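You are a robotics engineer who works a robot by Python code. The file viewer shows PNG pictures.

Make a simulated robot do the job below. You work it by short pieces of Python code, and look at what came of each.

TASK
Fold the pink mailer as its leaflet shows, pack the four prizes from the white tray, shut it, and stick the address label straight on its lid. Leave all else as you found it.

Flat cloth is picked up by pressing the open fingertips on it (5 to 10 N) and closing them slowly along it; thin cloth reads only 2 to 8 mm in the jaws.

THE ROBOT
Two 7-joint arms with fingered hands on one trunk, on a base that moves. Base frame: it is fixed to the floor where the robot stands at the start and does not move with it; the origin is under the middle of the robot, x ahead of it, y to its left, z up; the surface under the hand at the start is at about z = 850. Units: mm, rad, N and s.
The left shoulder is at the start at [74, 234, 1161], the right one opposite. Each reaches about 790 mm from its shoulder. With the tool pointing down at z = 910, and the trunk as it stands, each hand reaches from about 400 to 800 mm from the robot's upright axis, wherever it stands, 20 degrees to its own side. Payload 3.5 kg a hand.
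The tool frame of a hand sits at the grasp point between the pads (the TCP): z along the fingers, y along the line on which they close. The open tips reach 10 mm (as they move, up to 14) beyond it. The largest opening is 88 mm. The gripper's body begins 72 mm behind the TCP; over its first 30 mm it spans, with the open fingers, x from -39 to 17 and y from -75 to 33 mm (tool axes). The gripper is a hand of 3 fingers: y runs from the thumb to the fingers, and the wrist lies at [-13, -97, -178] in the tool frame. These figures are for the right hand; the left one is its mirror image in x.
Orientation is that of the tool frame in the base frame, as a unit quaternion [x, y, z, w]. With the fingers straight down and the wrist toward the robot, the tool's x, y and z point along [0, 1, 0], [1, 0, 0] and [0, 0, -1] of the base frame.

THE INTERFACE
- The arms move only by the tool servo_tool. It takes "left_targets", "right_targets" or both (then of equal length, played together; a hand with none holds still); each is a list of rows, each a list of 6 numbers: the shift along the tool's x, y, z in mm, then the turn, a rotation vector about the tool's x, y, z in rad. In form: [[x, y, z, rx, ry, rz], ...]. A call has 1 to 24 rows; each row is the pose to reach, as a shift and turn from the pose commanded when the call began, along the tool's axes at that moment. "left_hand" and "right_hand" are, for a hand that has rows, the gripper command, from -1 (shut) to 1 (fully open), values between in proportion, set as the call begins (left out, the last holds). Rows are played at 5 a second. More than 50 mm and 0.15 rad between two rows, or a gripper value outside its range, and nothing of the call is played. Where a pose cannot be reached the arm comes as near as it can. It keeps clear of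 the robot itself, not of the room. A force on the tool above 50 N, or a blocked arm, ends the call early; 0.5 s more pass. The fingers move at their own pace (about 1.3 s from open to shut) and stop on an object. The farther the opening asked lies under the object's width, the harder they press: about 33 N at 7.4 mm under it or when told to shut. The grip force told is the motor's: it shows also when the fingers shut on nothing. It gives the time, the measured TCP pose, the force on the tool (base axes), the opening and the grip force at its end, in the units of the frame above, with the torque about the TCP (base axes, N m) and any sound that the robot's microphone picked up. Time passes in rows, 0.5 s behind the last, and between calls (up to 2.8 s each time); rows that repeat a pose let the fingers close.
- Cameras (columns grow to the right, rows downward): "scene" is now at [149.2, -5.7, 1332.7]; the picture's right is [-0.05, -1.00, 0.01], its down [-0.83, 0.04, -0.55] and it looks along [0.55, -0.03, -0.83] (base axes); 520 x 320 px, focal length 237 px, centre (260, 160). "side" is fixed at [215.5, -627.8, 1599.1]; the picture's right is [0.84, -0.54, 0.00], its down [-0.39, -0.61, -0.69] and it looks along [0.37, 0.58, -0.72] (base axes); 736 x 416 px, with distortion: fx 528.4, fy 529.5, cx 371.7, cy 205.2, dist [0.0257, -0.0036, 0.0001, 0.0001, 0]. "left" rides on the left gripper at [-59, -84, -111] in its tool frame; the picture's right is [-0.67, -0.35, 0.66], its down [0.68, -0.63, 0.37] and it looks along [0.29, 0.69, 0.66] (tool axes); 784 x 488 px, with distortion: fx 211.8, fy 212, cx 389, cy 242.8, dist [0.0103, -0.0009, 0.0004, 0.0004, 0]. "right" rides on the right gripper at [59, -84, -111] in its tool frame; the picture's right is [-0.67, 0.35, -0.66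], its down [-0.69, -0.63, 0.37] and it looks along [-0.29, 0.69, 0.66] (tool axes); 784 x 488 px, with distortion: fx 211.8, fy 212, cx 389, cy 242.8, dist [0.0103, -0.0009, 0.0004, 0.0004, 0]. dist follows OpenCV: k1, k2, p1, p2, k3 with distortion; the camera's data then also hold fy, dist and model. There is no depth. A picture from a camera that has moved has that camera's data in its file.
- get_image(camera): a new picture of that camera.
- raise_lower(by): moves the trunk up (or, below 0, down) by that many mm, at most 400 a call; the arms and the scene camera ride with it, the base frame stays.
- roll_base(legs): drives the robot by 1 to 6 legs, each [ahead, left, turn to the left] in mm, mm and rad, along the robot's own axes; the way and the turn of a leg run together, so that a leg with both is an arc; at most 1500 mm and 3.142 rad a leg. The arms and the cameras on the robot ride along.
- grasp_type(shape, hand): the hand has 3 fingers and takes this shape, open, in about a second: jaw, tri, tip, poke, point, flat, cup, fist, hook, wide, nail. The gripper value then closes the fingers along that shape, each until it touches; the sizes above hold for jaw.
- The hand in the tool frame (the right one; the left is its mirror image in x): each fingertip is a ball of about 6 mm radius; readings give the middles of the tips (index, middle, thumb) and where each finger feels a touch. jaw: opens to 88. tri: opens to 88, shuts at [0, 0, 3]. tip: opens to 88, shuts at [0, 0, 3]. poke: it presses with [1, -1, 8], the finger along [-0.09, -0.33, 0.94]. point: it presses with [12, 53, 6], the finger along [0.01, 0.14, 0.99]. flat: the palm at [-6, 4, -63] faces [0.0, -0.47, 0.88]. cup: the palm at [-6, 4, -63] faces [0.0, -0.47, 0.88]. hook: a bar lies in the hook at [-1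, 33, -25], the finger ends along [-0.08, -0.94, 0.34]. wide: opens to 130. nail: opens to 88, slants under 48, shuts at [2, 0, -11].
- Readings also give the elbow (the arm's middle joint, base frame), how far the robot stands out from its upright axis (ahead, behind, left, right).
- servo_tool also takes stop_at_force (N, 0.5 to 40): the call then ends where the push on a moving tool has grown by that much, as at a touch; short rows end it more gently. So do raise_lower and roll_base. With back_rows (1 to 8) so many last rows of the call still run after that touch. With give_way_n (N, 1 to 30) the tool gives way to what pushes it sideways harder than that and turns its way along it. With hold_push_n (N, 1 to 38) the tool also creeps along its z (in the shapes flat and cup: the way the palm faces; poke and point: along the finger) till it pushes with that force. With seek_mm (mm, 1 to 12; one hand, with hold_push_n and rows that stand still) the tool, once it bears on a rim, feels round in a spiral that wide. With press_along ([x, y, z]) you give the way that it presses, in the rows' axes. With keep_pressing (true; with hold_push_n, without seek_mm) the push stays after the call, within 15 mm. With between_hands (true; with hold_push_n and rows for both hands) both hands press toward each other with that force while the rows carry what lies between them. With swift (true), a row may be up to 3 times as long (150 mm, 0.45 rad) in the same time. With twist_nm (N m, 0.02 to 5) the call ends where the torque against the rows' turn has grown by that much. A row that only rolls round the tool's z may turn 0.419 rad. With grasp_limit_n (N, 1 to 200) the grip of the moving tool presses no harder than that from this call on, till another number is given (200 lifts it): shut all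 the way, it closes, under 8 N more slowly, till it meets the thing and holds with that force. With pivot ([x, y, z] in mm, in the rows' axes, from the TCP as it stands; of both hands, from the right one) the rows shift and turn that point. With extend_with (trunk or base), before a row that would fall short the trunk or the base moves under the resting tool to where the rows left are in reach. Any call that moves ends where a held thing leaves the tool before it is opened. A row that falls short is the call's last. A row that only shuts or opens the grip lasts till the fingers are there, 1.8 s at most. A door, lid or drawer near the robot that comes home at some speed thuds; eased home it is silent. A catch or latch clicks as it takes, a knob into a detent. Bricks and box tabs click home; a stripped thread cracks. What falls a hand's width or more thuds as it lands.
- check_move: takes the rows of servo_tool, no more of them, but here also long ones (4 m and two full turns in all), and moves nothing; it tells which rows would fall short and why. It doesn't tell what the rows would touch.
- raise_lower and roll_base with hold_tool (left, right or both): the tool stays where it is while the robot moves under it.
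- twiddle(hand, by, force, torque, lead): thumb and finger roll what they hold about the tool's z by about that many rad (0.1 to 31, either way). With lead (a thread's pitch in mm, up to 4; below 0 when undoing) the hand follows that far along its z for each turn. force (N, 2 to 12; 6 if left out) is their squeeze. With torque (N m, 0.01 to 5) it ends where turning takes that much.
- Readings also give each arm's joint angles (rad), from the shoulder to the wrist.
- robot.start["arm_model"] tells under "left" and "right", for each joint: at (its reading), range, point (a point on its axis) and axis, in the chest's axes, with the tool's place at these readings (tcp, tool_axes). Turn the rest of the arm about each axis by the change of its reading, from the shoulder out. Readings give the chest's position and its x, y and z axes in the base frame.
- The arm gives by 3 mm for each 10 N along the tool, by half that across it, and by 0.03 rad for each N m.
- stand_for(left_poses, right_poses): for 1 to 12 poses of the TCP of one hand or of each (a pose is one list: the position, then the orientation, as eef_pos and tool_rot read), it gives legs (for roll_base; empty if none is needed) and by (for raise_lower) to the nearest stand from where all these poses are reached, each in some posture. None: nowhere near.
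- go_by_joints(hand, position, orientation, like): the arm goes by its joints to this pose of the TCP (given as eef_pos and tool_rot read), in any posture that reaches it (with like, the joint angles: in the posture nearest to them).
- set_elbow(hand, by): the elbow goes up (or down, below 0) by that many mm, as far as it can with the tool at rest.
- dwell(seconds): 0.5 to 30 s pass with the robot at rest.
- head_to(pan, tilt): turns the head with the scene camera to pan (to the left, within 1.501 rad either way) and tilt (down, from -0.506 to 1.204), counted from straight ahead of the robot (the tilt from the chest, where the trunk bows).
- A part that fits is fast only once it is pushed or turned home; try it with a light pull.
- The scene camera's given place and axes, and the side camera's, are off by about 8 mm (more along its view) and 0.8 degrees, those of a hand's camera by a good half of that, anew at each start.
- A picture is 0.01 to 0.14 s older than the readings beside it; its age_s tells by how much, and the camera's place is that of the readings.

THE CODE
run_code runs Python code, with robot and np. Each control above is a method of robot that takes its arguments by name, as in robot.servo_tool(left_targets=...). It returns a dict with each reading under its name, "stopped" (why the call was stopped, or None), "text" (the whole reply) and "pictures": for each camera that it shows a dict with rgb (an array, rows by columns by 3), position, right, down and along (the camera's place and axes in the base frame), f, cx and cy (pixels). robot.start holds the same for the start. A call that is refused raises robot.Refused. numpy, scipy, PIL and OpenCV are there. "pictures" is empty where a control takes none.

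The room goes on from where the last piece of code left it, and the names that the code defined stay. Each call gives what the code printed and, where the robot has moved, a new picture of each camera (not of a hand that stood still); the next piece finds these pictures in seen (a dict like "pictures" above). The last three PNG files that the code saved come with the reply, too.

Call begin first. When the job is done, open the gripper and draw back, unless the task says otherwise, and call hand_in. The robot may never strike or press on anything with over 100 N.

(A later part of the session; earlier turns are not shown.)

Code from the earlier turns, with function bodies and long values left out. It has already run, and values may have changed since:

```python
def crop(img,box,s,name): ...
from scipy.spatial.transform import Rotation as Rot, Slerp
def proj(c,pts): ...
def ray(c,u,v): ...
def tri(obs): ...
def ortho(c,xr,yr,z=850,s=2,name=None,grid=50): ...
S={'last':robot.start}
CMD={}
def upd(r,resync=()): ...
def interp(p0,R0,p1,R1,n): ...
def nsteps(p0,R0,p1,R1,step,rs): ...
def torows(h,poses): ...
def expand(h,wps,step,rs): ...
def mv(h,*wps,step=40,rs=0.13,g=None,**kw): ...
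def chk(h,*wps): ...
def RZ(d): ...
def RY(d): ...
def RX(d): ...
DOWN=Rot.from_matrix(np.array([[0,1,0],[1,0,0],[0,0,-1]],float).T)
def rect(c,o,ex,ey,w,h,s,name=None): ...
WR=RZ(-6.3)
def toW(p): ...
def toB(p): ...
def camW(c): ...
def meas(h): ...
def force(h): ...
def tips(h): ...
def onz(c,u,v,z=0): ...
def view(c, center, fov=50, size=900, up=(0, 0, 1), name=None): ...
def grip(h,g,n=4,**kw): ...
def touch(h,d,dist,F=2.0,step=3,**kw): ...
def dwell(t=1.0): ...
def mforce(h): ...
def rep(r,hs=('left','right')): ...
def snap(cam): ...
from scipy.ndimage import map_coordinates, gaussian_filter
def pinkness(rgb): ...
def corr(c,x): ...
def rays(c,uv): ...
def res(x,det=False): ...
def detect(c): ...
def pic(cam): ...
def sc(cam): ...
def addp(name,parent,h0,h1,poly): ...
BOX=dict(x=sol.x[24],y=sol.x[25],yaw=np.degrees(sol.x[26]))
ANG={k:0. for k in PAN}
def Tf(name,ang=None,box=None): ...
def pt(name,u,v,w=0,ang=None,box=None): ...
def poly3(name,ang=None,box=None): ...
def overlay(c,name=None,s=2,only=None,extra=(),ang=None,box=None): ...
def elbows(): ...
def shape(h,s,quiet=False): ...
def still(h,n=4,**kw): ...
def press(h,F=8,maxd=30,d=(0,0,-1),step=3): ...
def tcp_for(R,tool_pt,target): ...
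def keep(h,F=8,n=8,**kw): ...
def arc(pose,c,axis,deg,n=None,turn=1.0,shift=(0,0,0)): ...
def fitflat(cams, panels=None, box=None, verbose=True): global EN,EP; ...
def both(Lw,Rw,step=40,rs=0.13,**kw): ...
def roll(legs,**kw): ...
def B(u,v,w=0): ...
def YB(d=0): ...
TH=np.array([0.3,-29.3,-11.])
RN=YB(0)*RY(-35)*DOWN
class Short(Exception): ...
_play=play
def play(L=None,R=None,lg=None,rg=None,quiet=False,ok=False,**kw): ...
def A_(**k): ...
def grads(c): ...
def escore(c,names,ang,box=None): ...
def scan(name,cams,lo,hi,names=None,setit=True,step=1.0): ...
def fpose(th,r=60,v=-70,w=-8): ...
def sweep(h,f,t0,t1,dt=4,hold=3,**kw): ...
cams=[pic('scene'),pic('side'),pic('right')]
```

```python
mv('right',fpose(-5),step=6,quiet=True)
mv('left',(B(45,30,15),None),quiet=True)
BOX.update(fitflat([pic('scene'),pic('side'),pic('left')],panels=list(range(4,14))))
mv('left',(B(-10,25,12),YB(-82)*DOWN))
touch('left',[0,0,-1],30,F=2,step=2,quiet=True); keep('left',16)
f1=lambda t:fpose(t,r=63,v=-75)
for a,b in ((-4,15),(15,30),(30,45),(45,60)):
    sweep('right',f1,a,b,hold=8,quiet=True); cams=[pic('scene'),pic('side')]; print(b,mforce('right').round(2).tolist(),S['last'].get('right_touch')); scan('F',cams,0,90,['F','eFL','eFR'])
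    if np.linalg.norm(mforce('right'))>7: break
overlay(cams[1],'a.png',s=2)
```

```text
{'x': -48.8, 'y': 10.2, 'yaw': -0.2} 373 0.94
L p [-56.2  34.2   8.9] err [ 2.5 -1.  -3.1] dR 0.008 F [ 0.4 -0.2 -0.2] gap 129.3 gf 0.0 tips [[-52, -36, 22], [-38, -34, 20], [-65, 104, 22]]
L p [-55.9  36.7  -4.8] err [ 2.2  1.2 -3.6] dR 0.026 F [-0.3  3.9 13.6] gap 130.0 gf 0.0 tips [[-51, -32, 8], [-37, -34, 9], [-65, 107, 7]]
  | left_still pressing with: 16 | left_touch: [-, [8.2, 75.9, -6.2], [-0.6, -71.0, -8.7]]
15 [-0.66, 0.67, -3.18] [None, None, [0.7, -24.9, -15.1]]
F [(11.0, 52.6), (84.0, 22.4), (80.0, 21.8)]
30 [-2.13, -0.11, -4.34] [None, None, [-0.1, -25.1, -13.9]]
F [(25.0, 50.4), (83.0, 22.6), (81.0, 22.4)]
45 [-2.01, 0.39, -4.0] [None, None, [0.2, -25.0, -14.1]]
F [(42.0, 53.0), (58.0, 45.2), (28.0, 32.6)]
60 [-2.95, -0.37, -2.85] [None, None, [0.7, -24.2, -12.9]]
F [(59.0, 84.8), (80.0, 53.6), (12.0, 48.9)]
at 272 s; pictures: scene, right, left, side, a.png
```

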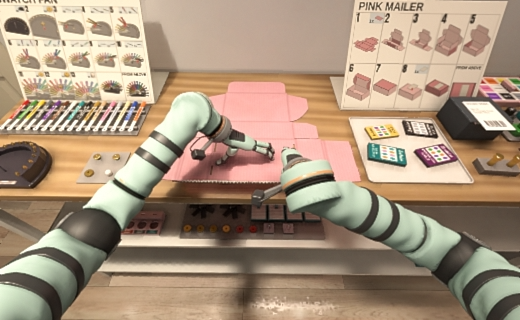

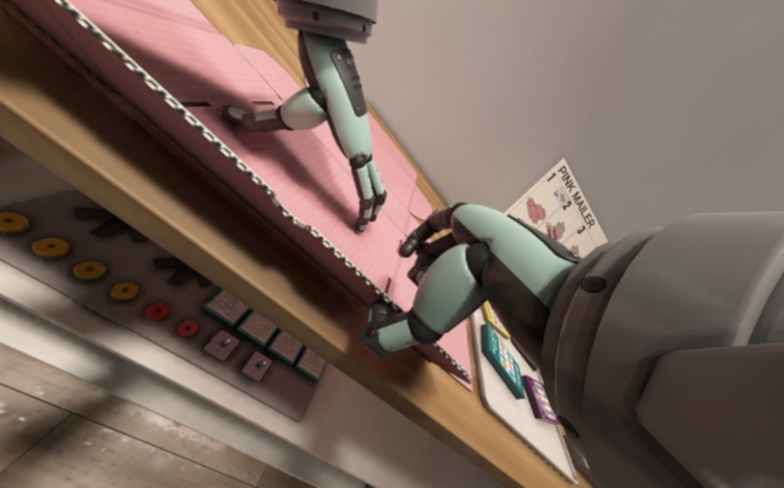

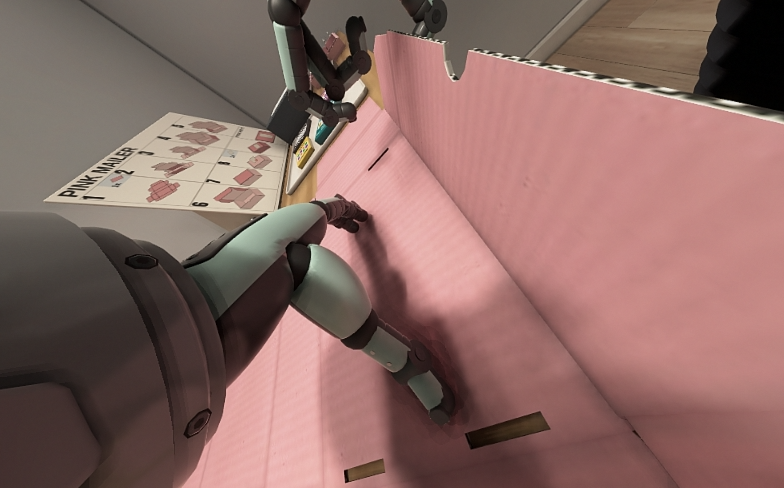

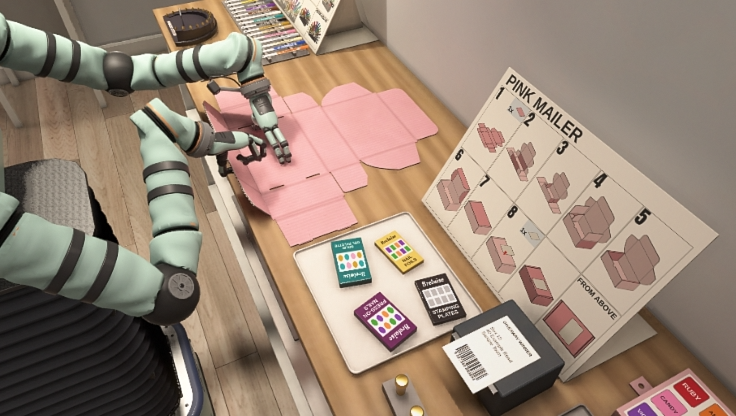

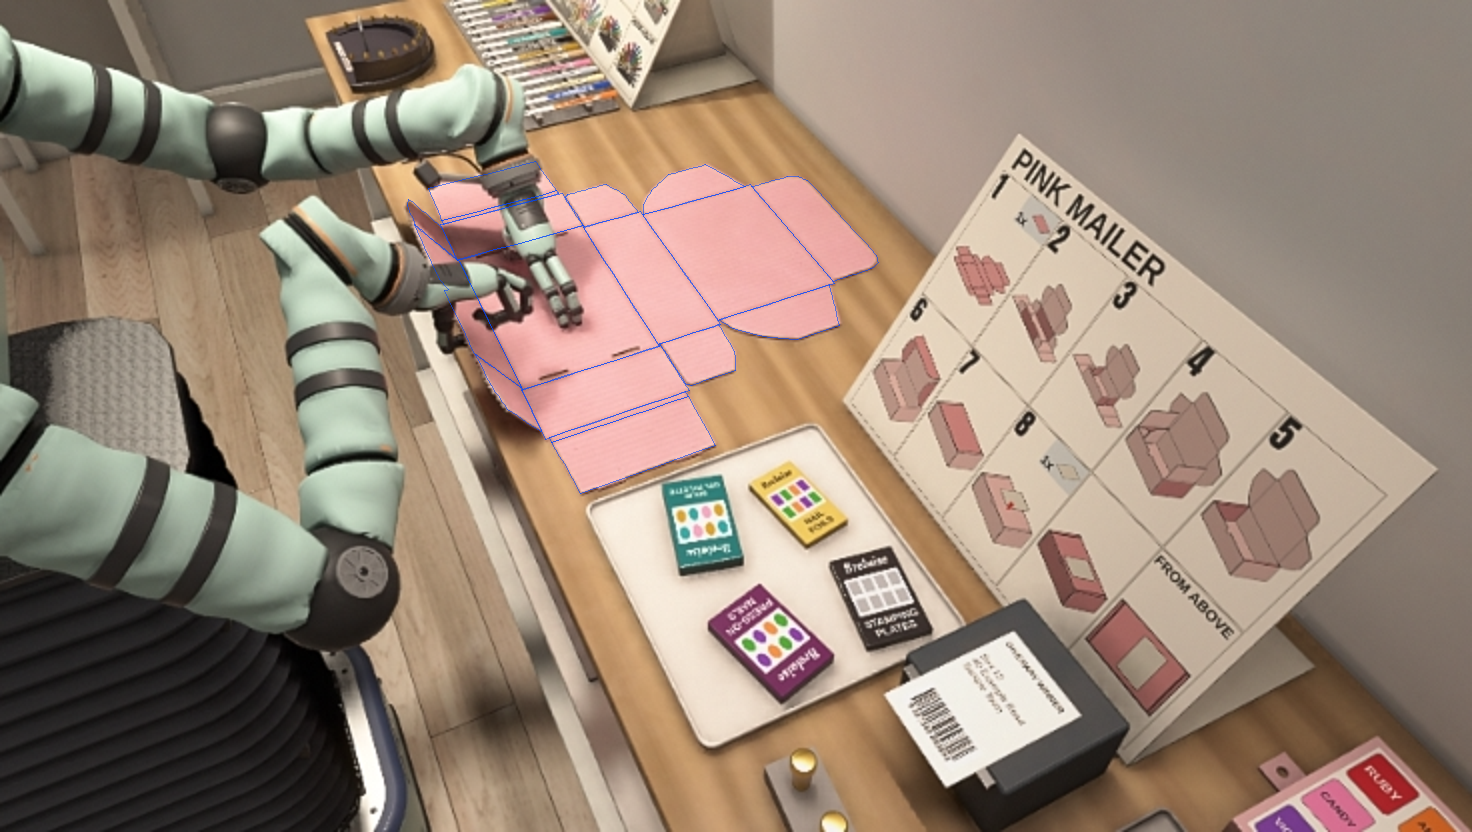

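```python
def look(name,lo,hi,names=None,cs=('scene','side','left','right')):
    cams=[pic(c) for c in cs]; scan(name,cams,lo,hi,names); return cams
FN=['F','eFL','eFR']
sweep('right',f1,60,25,quiet=True); print(mforce('right')); look('F',10,70,FN)
sweep('right',f1,25,95,hold=6,quiet=True); print(mforce('right'),S['last'].get('right_touch')); look('F',70,110,FN)
sweep('right',f1,95,58,quiet=True); print(mforce('right')); cams=look('F',40,100,FN)
dwell(10); cams=look('F',40,100,FN)
overlay(cams[1],'a.png',s=2)
```

```text
[-0.2 -0.2  0.1]
F [(33.0, 94.2), (28.0, 92.5), (36.0, 87.4)]
[-1.6  0.3 -1.2] [None, None, [0.7, -24.4, -11.5]]
F [(91.0, 101.8), (93.0, 98.3), (88.0, 95.1)]
[ 0.2 -0.2 -0.1]
F [(61.0, 122.8), (80.0, 78.9), (49.0, 71.3)]
F [(61.0, 121.0), (58.0, 117.7), (80.0, 79.9)]
at 293 s; pictures: scene, side, a.png
```

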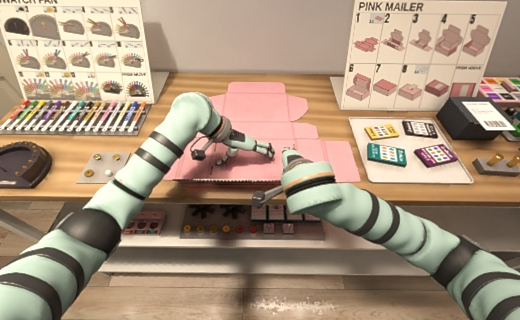

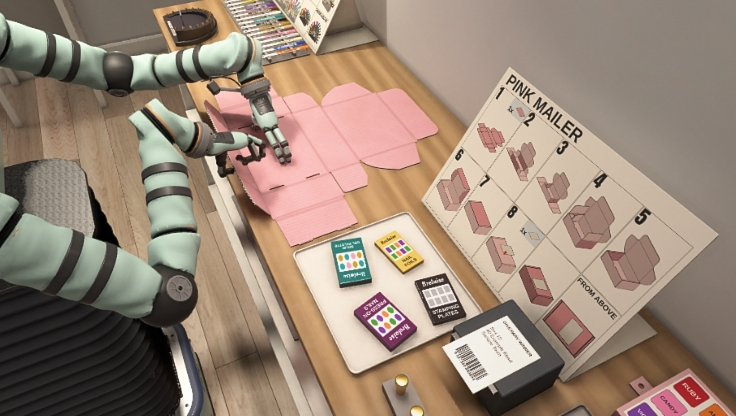

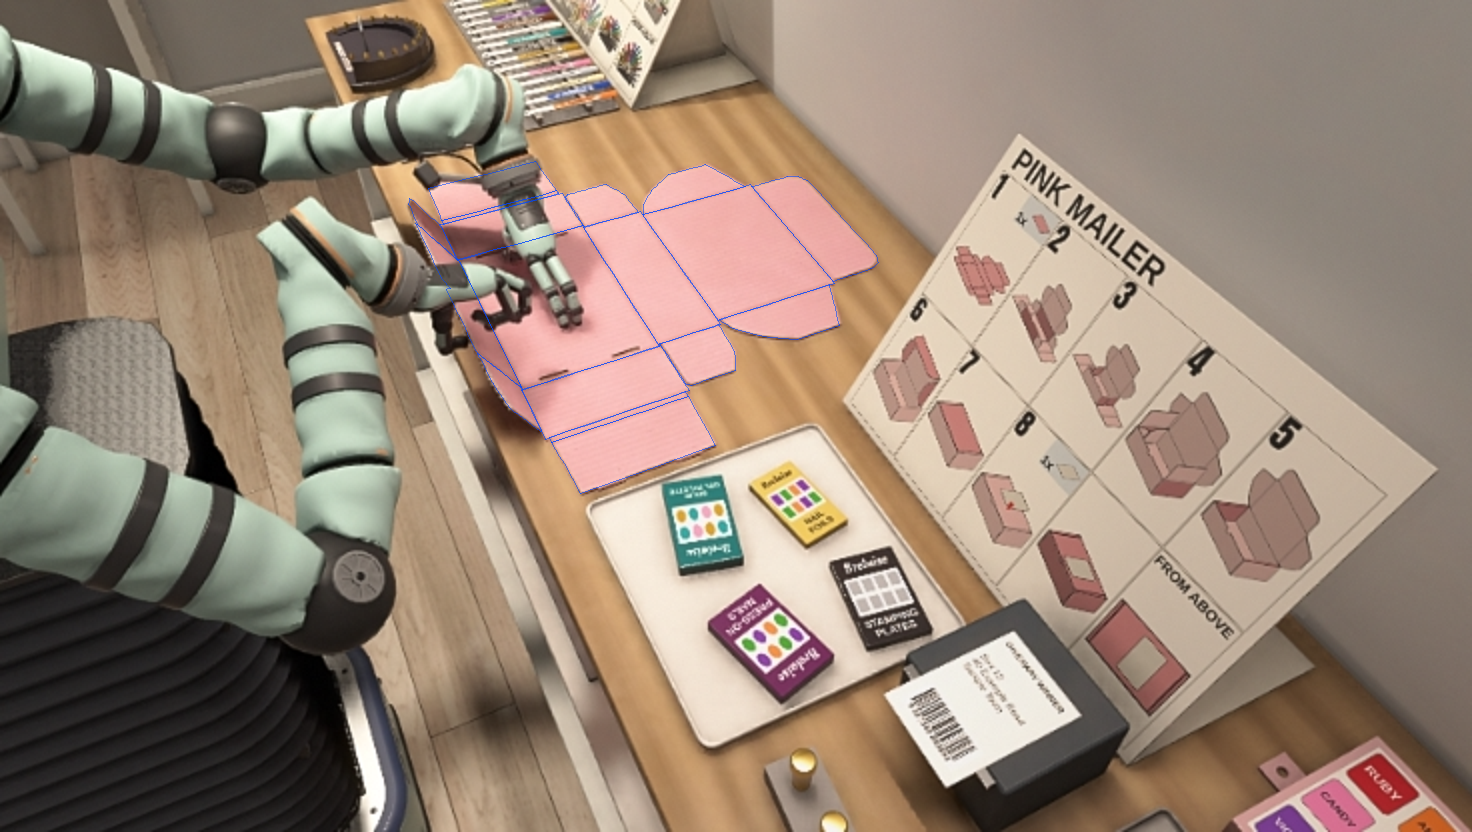

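```python
sweep('right',f1,58,110,hold=4,quiet=True); print(mforce('right'),S['last'].get('right_touch'))
sweep('right',f1,110,124,hold=6,quiet=True); print(mforce('right'),S['last'].get('right_touch')); cams=look('F',100,140,FN)
overlay(cams[3],'b.png',s=1.5)
sweep('right',f1,124,76,quiet=True); print(mforce('right')); cams=look('F',70,110,FN)
overlay(cams[2],'a.png',s=2)
```

```text
[-3.7 -0.2 -0.8] [None, None, [-2.5, -23.9, -6.2]]
[-3.5  0.2  1.4] [None, None, [-2.5, -24.5, -4.6]]
F [(125.0, 109.7), (123.0, 108.5), (133.0, 90.9)]
[-0.2 -0.  -0.4]
F [(87.0, 124.9), (81.0, 92.7), (77.0, 81.3)]
at 303 s; pictures: scene, right, side, b.png, a.png
```

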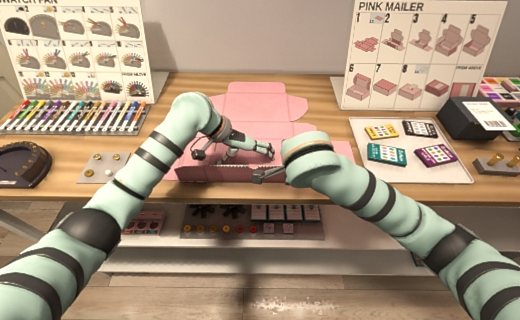

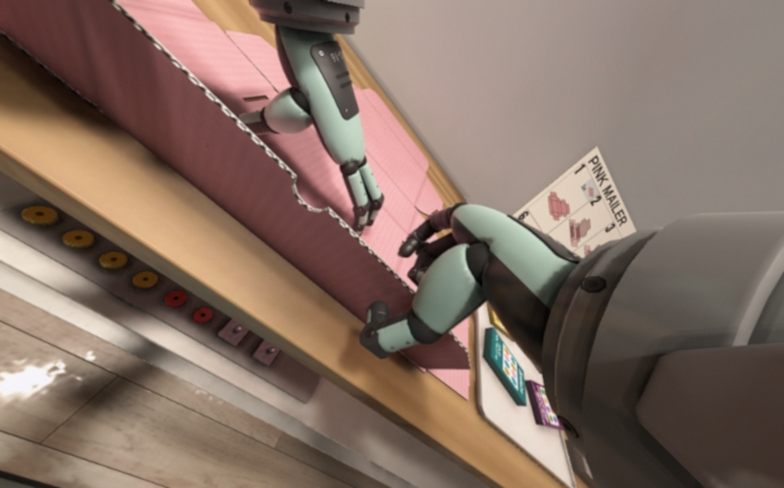

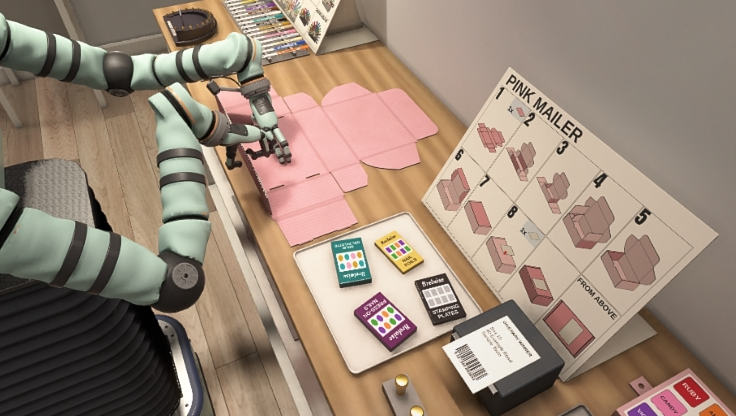

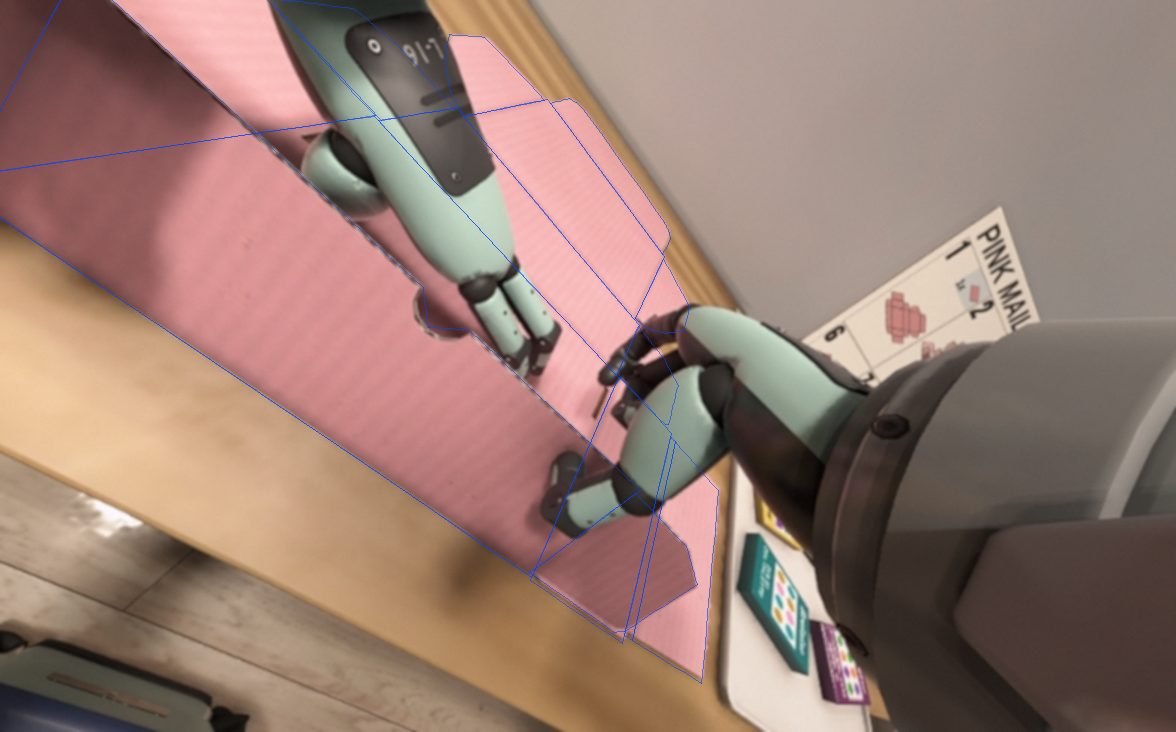

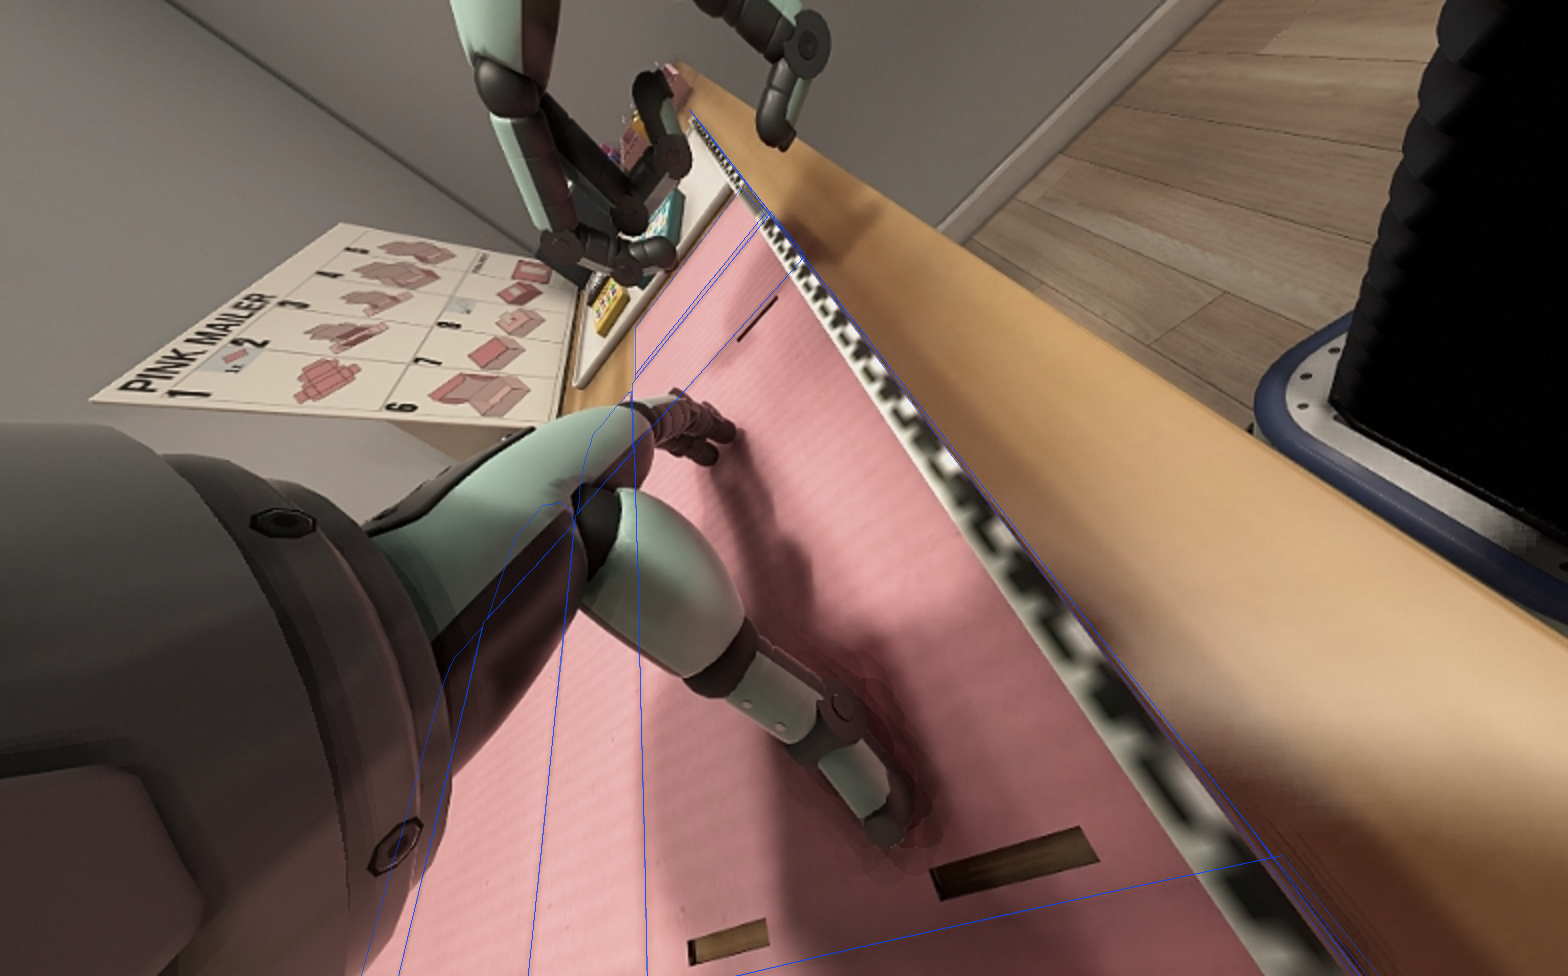

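```python
ANG['F']=88
mv('right',(fpose(82,r=63,v=-75)[0]+[0,0,60],YB(0)*DOWN),step=15)
mv('left',(B(0,25,90),None),(B(40,200,150),YB(-10)*DOWN))
shape('right','jaw',1); shape('left','nail',1)
grip('left',0.0,6,quiet=True); grip('right',-0.3,6,quiet=True)
print(S['last']['left_fingertips'],S['last']['right_fingertips'])
def poseB(p,R): return [float(x) for x in list(toB(p))+list((WR*R).as_quat())]
IXL=np.array([0.5,28.3,-11.])
Rl=YB(0)*RY(10)*DOWN
lp=[poseB(tcp_for(Rl,IXL,B(290,130,20)),Rl)]
rp=[poseB(B(-74,0,35),YB(0)*DOWN),poseB(B(-96,0,27),YB(0)*RY(-40)*DOWN)]
r=robot.stand_for(left_poses=lp,right_poses=rp); print(r['text'])
```

```text
R p [-107.7  -63.5  113.9] err [2.1 1.4 0.6] dR 0.008 F [-0.1 -0.   0.4] gap 44.2 gf 0.0 tips [[-80, -63, 125], [-111, -71, 154], [-136, -62, 125]]
  | left_still pressing with: 16 | left_touch: [-, [7.5, 73.9, -6.1], [-1.8, -71.3, -9.2]]
L p [ -7.3 205.  146.5] err [ 0.7 -5.  -3.5] dR 0.020 F [-0.9  0.5  0.2] gap 130.1 gf 0.1 tips [[60, 187, 157], [65, 202, 157], [-77, 218, 160]]
[[-1.1, 28.0, -10.4], [6.9, -2.8, -40.0], [0.0, -28.8, -11.0]] [[4.4, 20.4, 3.5], [-8.3, 21.5, 3.1], [-0.2, -21.9, 2.2]]
legs: [[75.0, 75.0, 0.0], [0.0, 0.0, -0.524]]
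by: -100.0
at 315 s; pictures: scene, right, left, side
```

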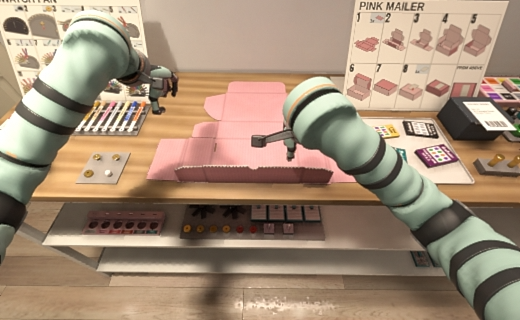

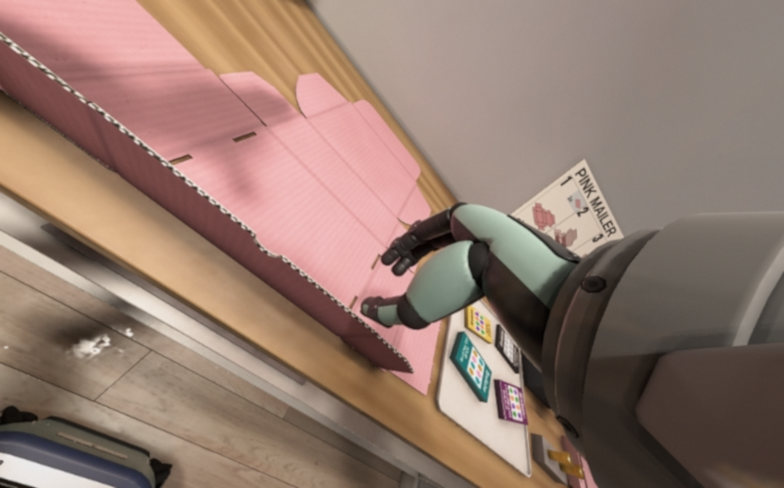

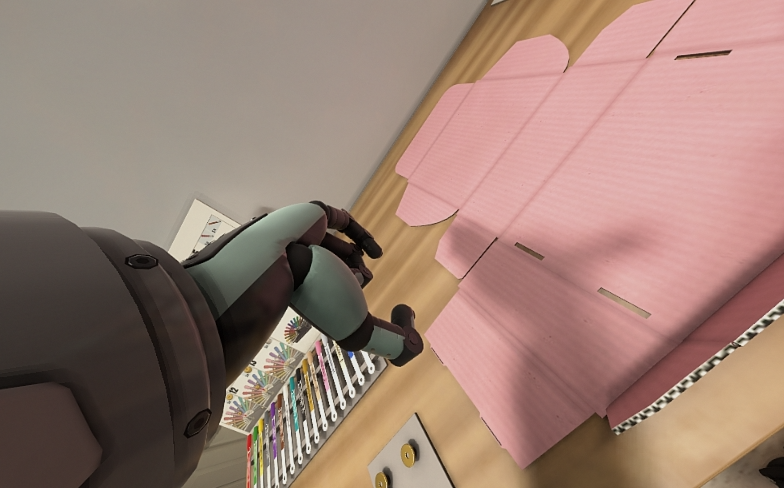

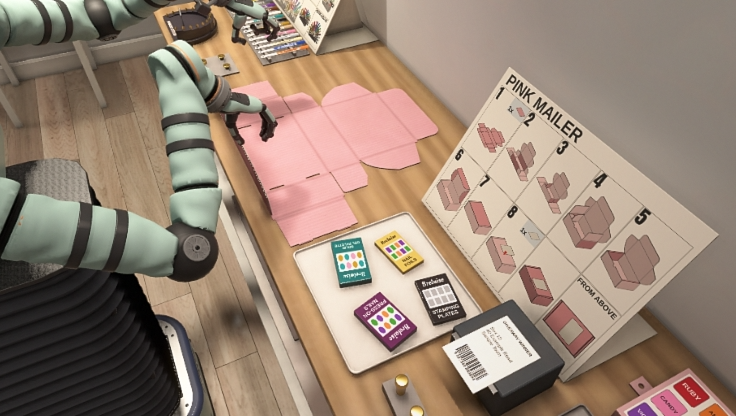

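```python
AM={h:{k:np.array(v,float) for k,v in robot.start['arm_model'][h].items() if k!='slides'} for h in ('left','right')}
def rodr(a,t):
    K=np.array([[0,-a[2],a[1]],[a[2],0,-a[0]],[-a[1],a[0],0]]); return np.eye(3)+np.sin(t)*K+(1-np.cos(t))*K@K
def fk(h,q):
    m=AM[h]; Rm=np.eye(3); t=np.zeros(3); Pn=[];Ax=[]
    for i in range(7):
        a=m['axis'][i]/np.linalg.norm(m['axis'][i]); p=m['point'][i]
        Pn.append(Rm@p+t); Ax.append(Rm@a)
        Ri=rodr(a,q[i]-m['at'][i]); t=t+Rm@(p-Ri@p); Rm=Rm@Ri
    return Rm@m['tcp']+t,Rm@m['tool_axes'].T,np.array(Pn),np.array(Ax)
def chest(du=0,dv=0,dyaw=0,dz=0):
    r=S['last']; c=toW(r['chest position']); M=WR.inv().as_matrix()@np.array(r['chest axes']).T
    b=toW(r['robot x, y, heading'][:2]+[850]); Q=RZ(dyaw).as_matrix()
    return b+Q@(c-b)+[du,dv,dz],Q@M
def ik(h,p,R,q0,ch,it=60):
    c,M=ch; pt_=M.T@(np.array(p)-c); Rt=M.T@R.as_matrix(); q=np.array(q0,float); lo,hi=AM[h]['range'].T; lo=lo+.04;hi=hi-.04
    for k in range(it):
        x,Rx,Pn,Ax=fk(h,q); e=np.r_[pt_-x,200*Rot.from_matrix(Rt@Rx.T).as_rotvec()]
        if np.linalg.norm(e)<0.5: break
        J=np.vstack([np.cross(Ax,x-Pn).T,200*Ax.T]); w=np.minimum(1,np.minimum(q-lo,hi-q)/0.3+0.02)
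        Jw=J*w; e2=e*min(1,60/np.linalg.norm(e)); q=np.clip(q+w*(Jw.T@np.linalg.solve(Jw@Jw.T+100*np.eye(6),e2)),lo,hi)
    return q,np.linalg.norm(e),(Pn@M.T+c)
def follow(h,wps,ch=None,verbose=True):
    ch=ch or chest(); q=np.array(S['last'][h+'_joint angles']); x,Rx,_,_=fk(h,q); p=ch[1]@x+ch[0]; R=Rot.from_matrix(ch[1]@Rx); out=[]
    for w in wps:
        for pp,RR in interp(p,R,np.array(w[0],float),w[1],nsteps(p,R,np.array(w[0],float),w[1],60,.25)): q,e,Pn=ik(h,pp,RR,q,ch)
        p,R=np.array(w[0],float),w[1]; out.append(e)
        if verbose: print(' ',h[0],'err %.0f'%e,'q',np.round(q,2).tolist(),'elbow',Pn[3].round(),'wrist',Pn[5].round())
    return out
def links(h):
    c,M=chest(); return fk(h,S['last'][h+'_joint angles'])[2]@M.T+c
for h in ('left','right'):
    c,M=chest(); print(M@fk(h,S['last'][h+'_joint angles'])[0]+c,meas(h)[0],links(h)[[1,3,5]].round().tolist())
lw=[(tcp_for(Rl,IXL,B(290,130,20)),Rl)]
rw=[(B(-74,0,35),YB(0)*DOWN),(B(-96,0,27),YB(0)*RY(-40)*DOWN)]
for a in ((75,75,-30,-100),(75,40,-25,0),(90,20,-20,0),(60,40,-30,0)):
    print(a); follow('left',lw,chest(*a)); follow('right',rw,chest(*a))
```

```text
[-10.4 206.5 148.9] [ -7.3 204.9 146.3] [[-533.0, 226.0, 300.0], [-302.0, 386.0, 187.0], [-103.0, 234.0, 327.0]]
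[-112.8  -62.9  117.8] [-109.9  -64.3  113.7] [[-532.0, -249.0, 301.0], [-286.0, -299.0, 132.0], [-210.0, -75.0, 295.0]]
(75, 75, -30, -100)
  l err 0 q [0.95, 0.97, -0.27, 1.3, 1.38, -1.95, 1.3] elbow [-70. 313. 110.] wrist [147. 152. 206.]
  r err 0 q [1.2, -0.06, -0.84, 1.83, 1.33, -2.44, 1.86] elbow [-323. -217.   52.] wrist [-220.   -2.  213.]
  r err 0 q [1.1, 0.17, -1.33, 2.18, 0.34, -2.02, 1.93] elbow [-359. -277.   24.] wrist [-334.   -1.  101.]
(75, 40, -25, 0)
  l err 0 q [0.88, 0.82, -0.31, 1.15, 1.14, -1.64, 1.07] elbow [-102.  289.  168.] wrist [147. 152. 206.]
  r err 0 q [1.05, -0.0, -1.06, 1.78, 1.01, -2.13, 1.8] elbow [-327. -249.  114.] wrist [-220.   -2.  213.]
  r err 0 q [0.99, 0.14, -1.54, 1.97, 0.09, -1.94, 2.1] elbow [-356. -288.   92.] wrist [-334.   -1.  101.]
(90, 20, -20, 0)
  l err 0 q [0.93, 0.76, -0.35, 1.14, 1.13, -1.64, 1.05] elbow [-105.  283.  167.] wrist [147. 152. 206.]
  r err 0 q [1.01, 0.02, -1.06, 1.86, 1.05, -2.28, 1.96] elbow [-297. -257.  105.] wrist [-220.   -2.  213.]
  r err 0 q [0.99, 0.13, -1.59, 2.0, 0.19, -2.16, 2.25] elbow [-314. -288.   92.] wrist [-333.   -1.  101.]
(60, 40, -30, 0)
  l err 0 q [0.8, 0.9, -0.24, 1.16, 1.17, -1.62, 1.06] elbow [-104.  286.  170.] wrist [147. 152. 206.]
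  r err 0 q [1.12, -0.08, -1.07, 1.64, 0.97, -1.99, 1.69] elbow [-352. -243.  129.] wrist [-220.   -2.  213.]
  r err 0 q [1.01, 0.08, -1.53, 1.87, 0.05, -1.79, 2.02] elbow [-388. -284.   96.] wrist [-334.   -2.  101.]
at 315 s; pictures: none, as the robot has not moved
```

```python
follow('left',lw,chest(70,20,-18,0))
mv('right',(B(-74,-20,130),YB(0)*DOWN),quiet=True)
roll([[70,20,0],[0,0,np.radians(-18)]],hold_tool='both')
r=upd(robot.head_to(pan=0.31,tilt=0.85))
mv('left',(B(150,170,130),YB(0)*DOWN),quiet=True)
BOX.update(fitflat([pic('scene'),pic('side'),pic('left')],panels=list(range(4,14))))
mv('right',(B(-76,0,110),YB(0)*DOWN),(B(-76,0,40),None),step=20)
grip('right',-0.8,5,grasp_limit_n=6)
grip('right',-1,6,grasp_limit_n=6)
print(S['last']['right_fingertips'])
```

```text
l err 0 q [1.05, 0.68, -0.39, 0.93, 1.08, -1.54, 0.93] elbow [-118.  261.  183.] wrist [147. 152. 206.]
base [-532.6    6.8] -17.7 None
{'x': -48.1, 'y': 10.7, 'yaw': -0.2} 408 0.98
R p [-123.1   10.2   39.2] err [ 1.  -0.9 -0.8] dR 0.003 F [ 0.3 -0.5 -0.1] gap 31.0 gf 0.1 tips [[-103, 14, 36], [-102, 2, 36], [-145, 10, 37]]
R p [-123.1   10.2   39.3] err [ 0.6 -0.5 -0.4] dR 0.002 F [ 0. -0. -0.] gap 9.7 gf 0.1 tips [[-113, 15, 36], [-113, 1, 36], [-133, 10, 37]]
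R p [-122.5    9.8   38.9] err [ 0.9 -0.7 -0.6] dR 0.001 F [0.2 0.2 0.6] gap 0.0 gf 5.5 tips [[-119, 14, 35], [-117, 0, 35], [-130, 10, 36]]
  | right_touch: [[4.2, 0.8, 3.7], [-10.2, 1.4, 3.7], [-0.4, -2.7, 2.2]]
[[4.2, 3.5, 4.2], [-9.4, 5.6, 3.5], [-0.1, -7.3, 2.6]]
at 330 s; pictures: scene, right, left, side
```

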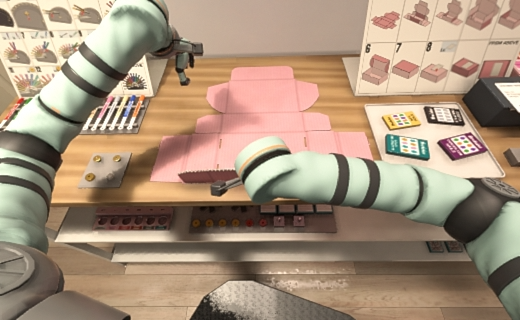

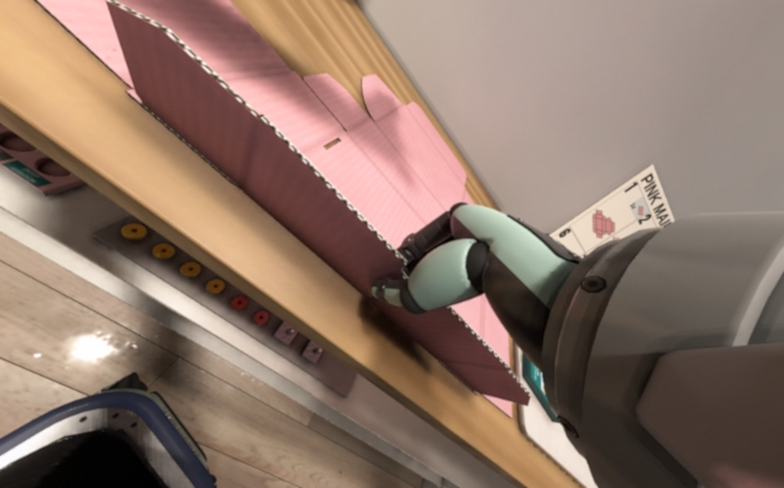

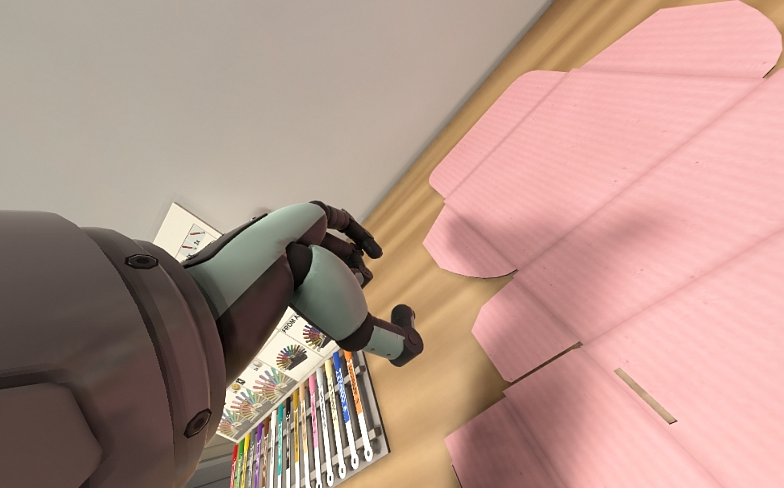

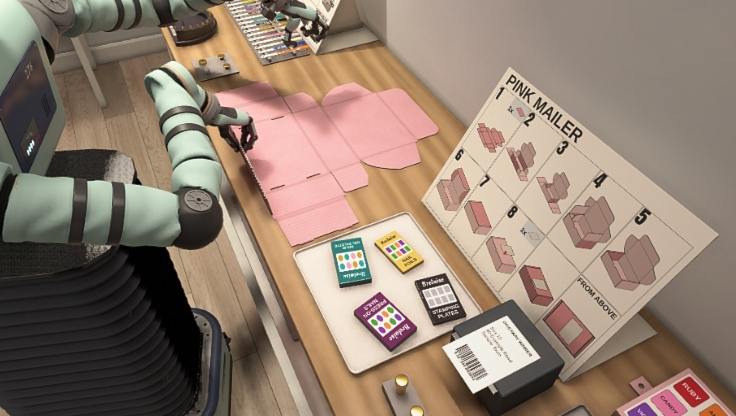

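```python
mv('left',(B(230,170,140),YB(0)*DOWN),quiet=True)
R0=CMD['right']; ax=YB(0).apply([0,1,0])
ps=arc(R0,B(-74,0,1),ax,-30,n=10,shift=(0,0,1))
play(R=ps+[ps[-1]]*3)
cams=[pic(c) for c in ('scene','side','left','right')]
overlay(cams[2],'a.png',s=2); overlay(cams[1],'b.png',s=2)
```

```text
R p [-144.6   11.3   37.4] err [-2.5  1.   2.7] dR 0.006 F [ 0.7 -0.9  4. ] gap 0.0 gf 6.4 tips [[-138, 16, 36], [-138, 2, 38], [-149, 10, 34]]
  | right_touch: [[4.2, 0.8, 4.2], [-10.5, 0.5, 3.3], [-0.4, -1.8, 3.0]]
at 334 s; pictures: scene, right, left, side, a.png, b.png
```

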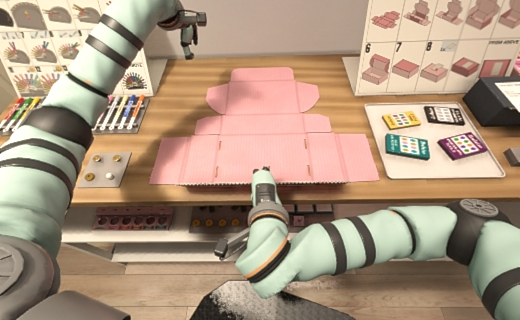

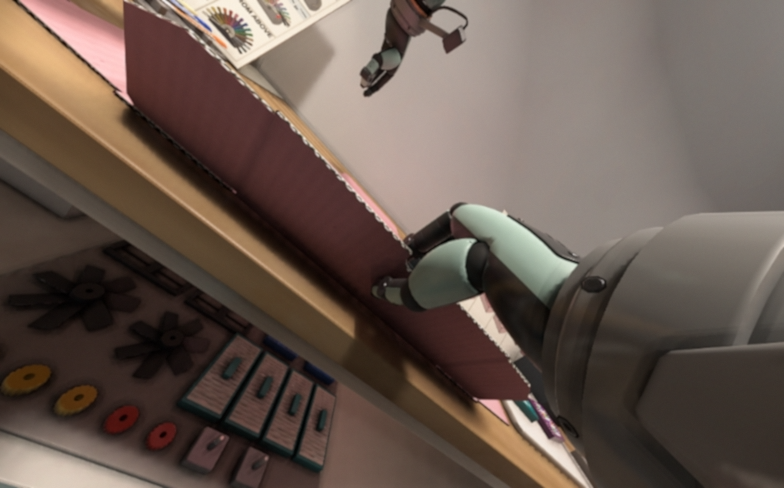

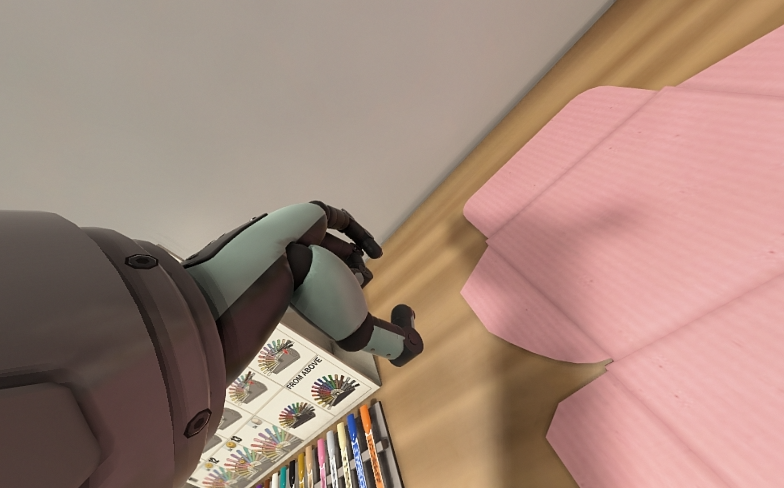

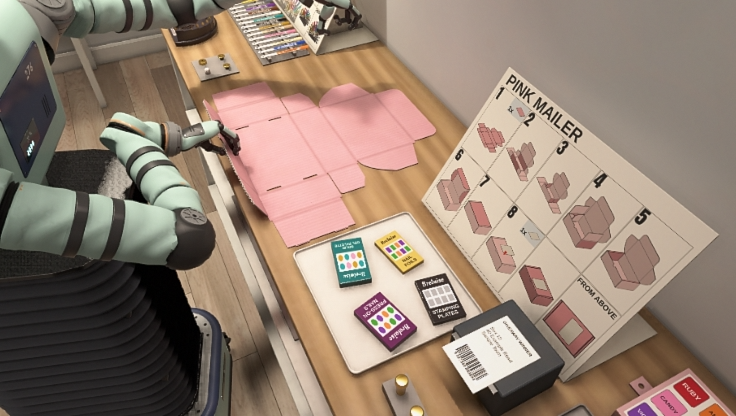

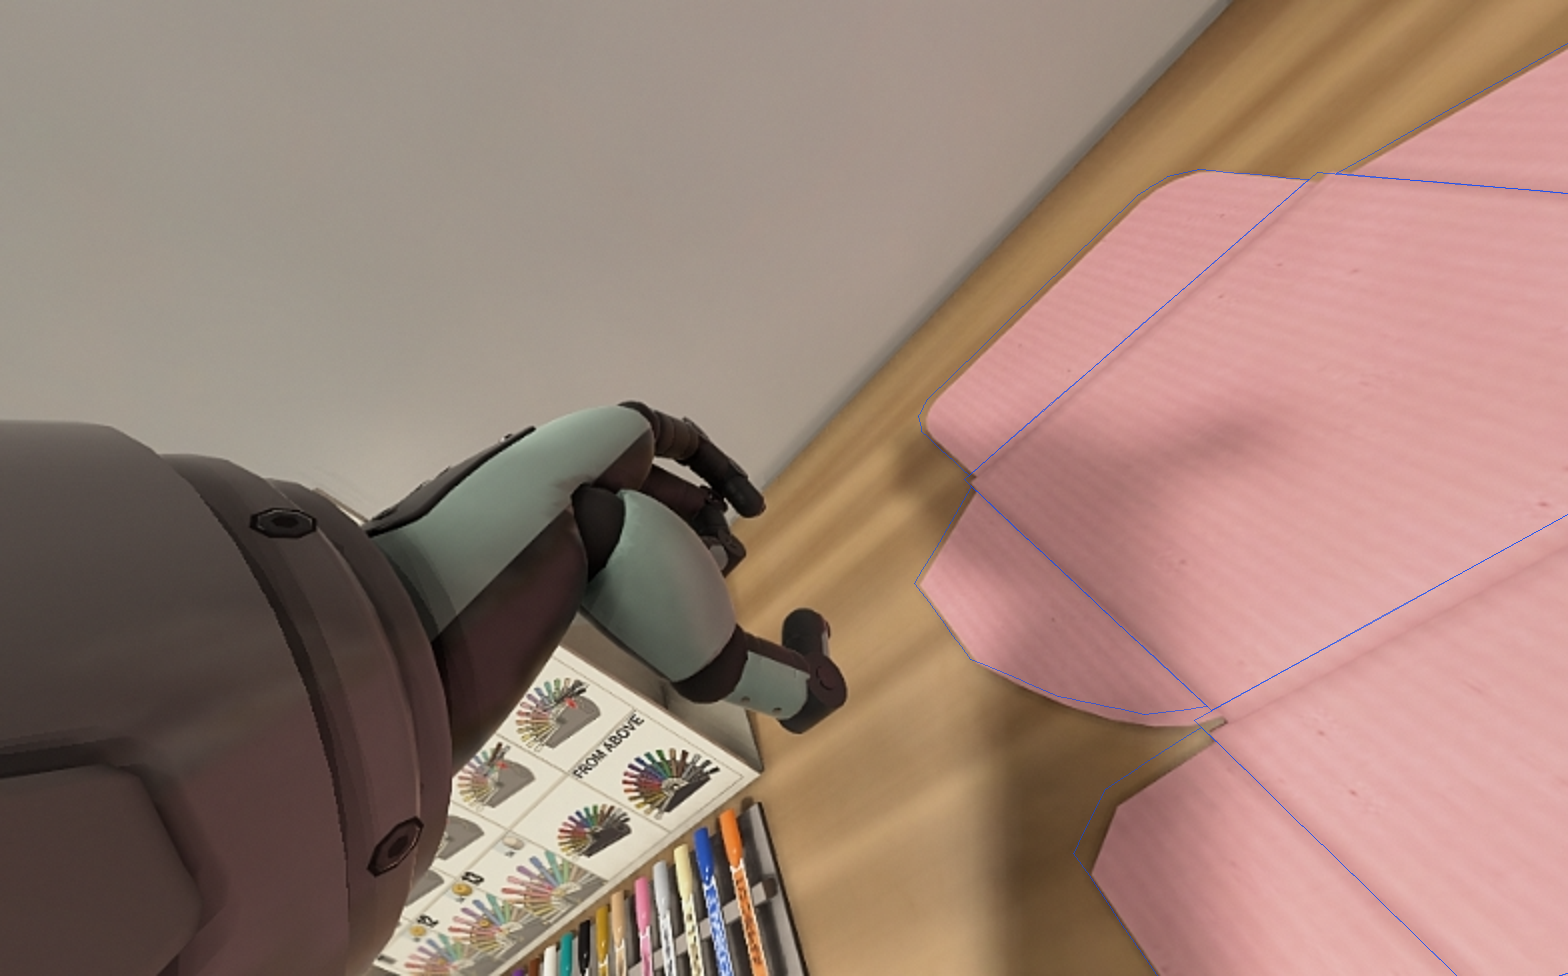

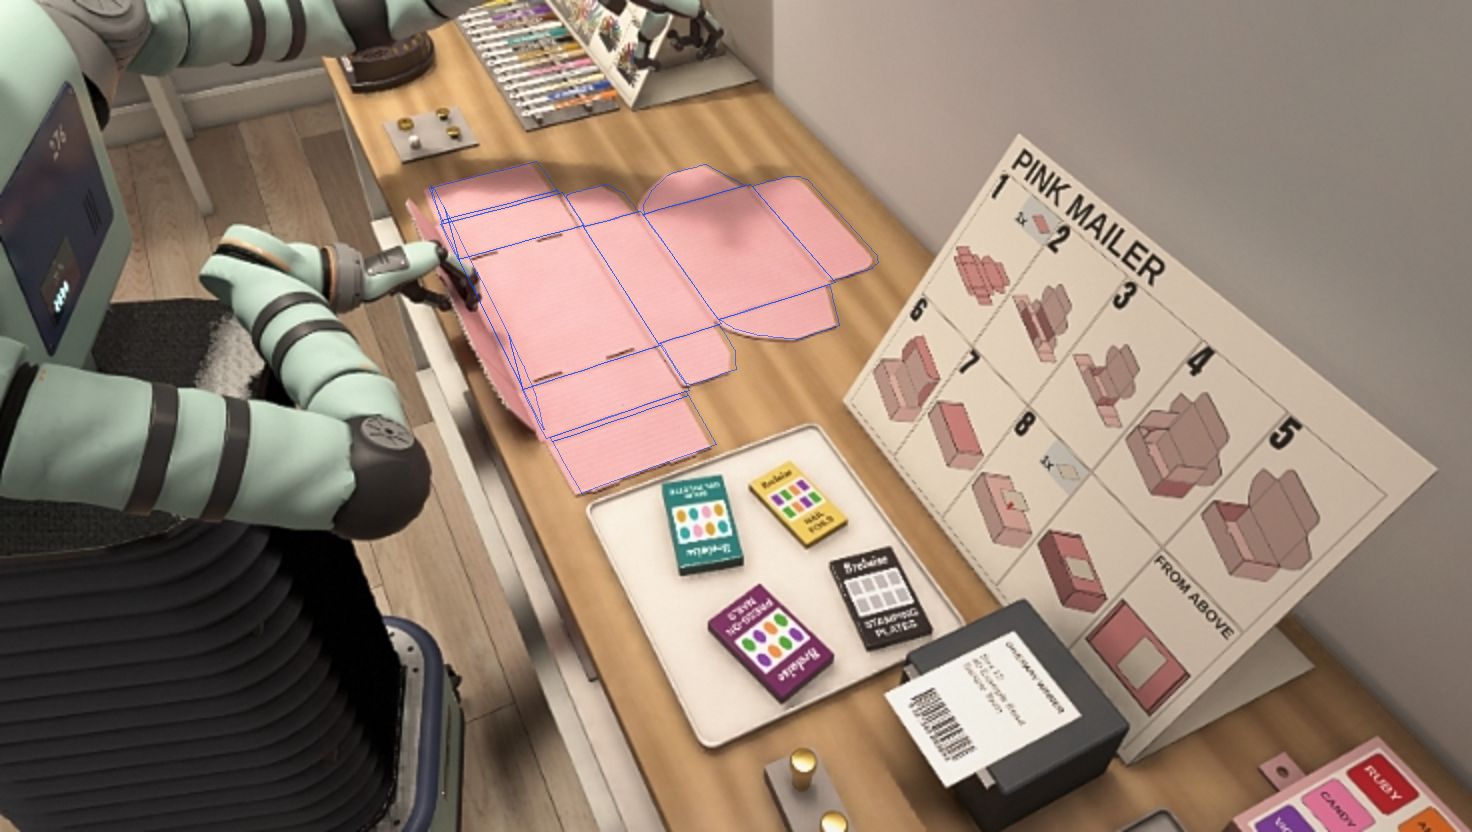

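```python
ps=arc(CMD['right'],B(-74,0,1),ax,-15,n=6,shift=(0,0,1.5))
play(R=ps+[ps[-1]]*3)
cams=[pic(c) for c in ('scene','side','left','right')]
from scipy.optimize import minimize
def boxtilt(b,pitch):
    b=dict(b); h=Tf('floor',box=dict(b,pitch=0))@np.array([-74,0,0,1.]); b['pitch']=pitch
    h2=Tf('floor',box=b)@np.array([-74,0,0,1.]); b['x']+=h[0]-h2[0]; b['y']+=h[1]-h2[1]; b['z']=b.get('z',0)+h[2]-h2[2]; return b
best=[]
for dx in (-6,-3,0):
  for pit in range(0,16,2):
    for bb in (0,-3,-6,-9):
        b=boxtilt(dict(BOX,x=BOX['x']+dx),-pit); a=A_(B=bb,lid=bb/3)
        best.append((sum(escore(c,['lid','tuck','dL','dR','eBL','eBR','iL','iR'],a,b) for c in cams[:3]),dx,pit,bb))
best.sort(reverse=True); print(best[:4])
_,dx,pit,bb=best[0]; bt=boxtilt(dict(BOX,x=BOX['x']+dx),-pit); at=A_(B=bb,lid=bb/3,F=60)
print(pt('dL',273,130,0,at,bt))
overlay(cams[2],'a.png',s=2,ang=at,box=bt); overlay(cams[1],'b.png',s=2,ang=at,box=bt)
```

```text
R p [-151.4   11.    32.6] err [-1.3  0.7  2.8] dR 0.006 F [ 0.4 -2.3  4.8] gap 0.0 gf 6.1 tips [[-145, 16, 33], [-145, 2, 34], [-154, 10, 28]]
  | right_touch: [[5.2, 2.4, 4.5], [-10.5, 2.1, 2.3], [-0.9, -1.0, 2.8]]
[(np.float64(0.0736271886917977), -6, 0, 0), (np.float64(0.07292647623199586), -6, 2, -3), (np.float64(0.06897491834094178), -3, 0, 0), (np.float64(0.06475686067958472), -3, 2, -3)]
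[219.4 139.7   1. ]
at 336 s; pictures: scene, right, side, a.png, b.png
```

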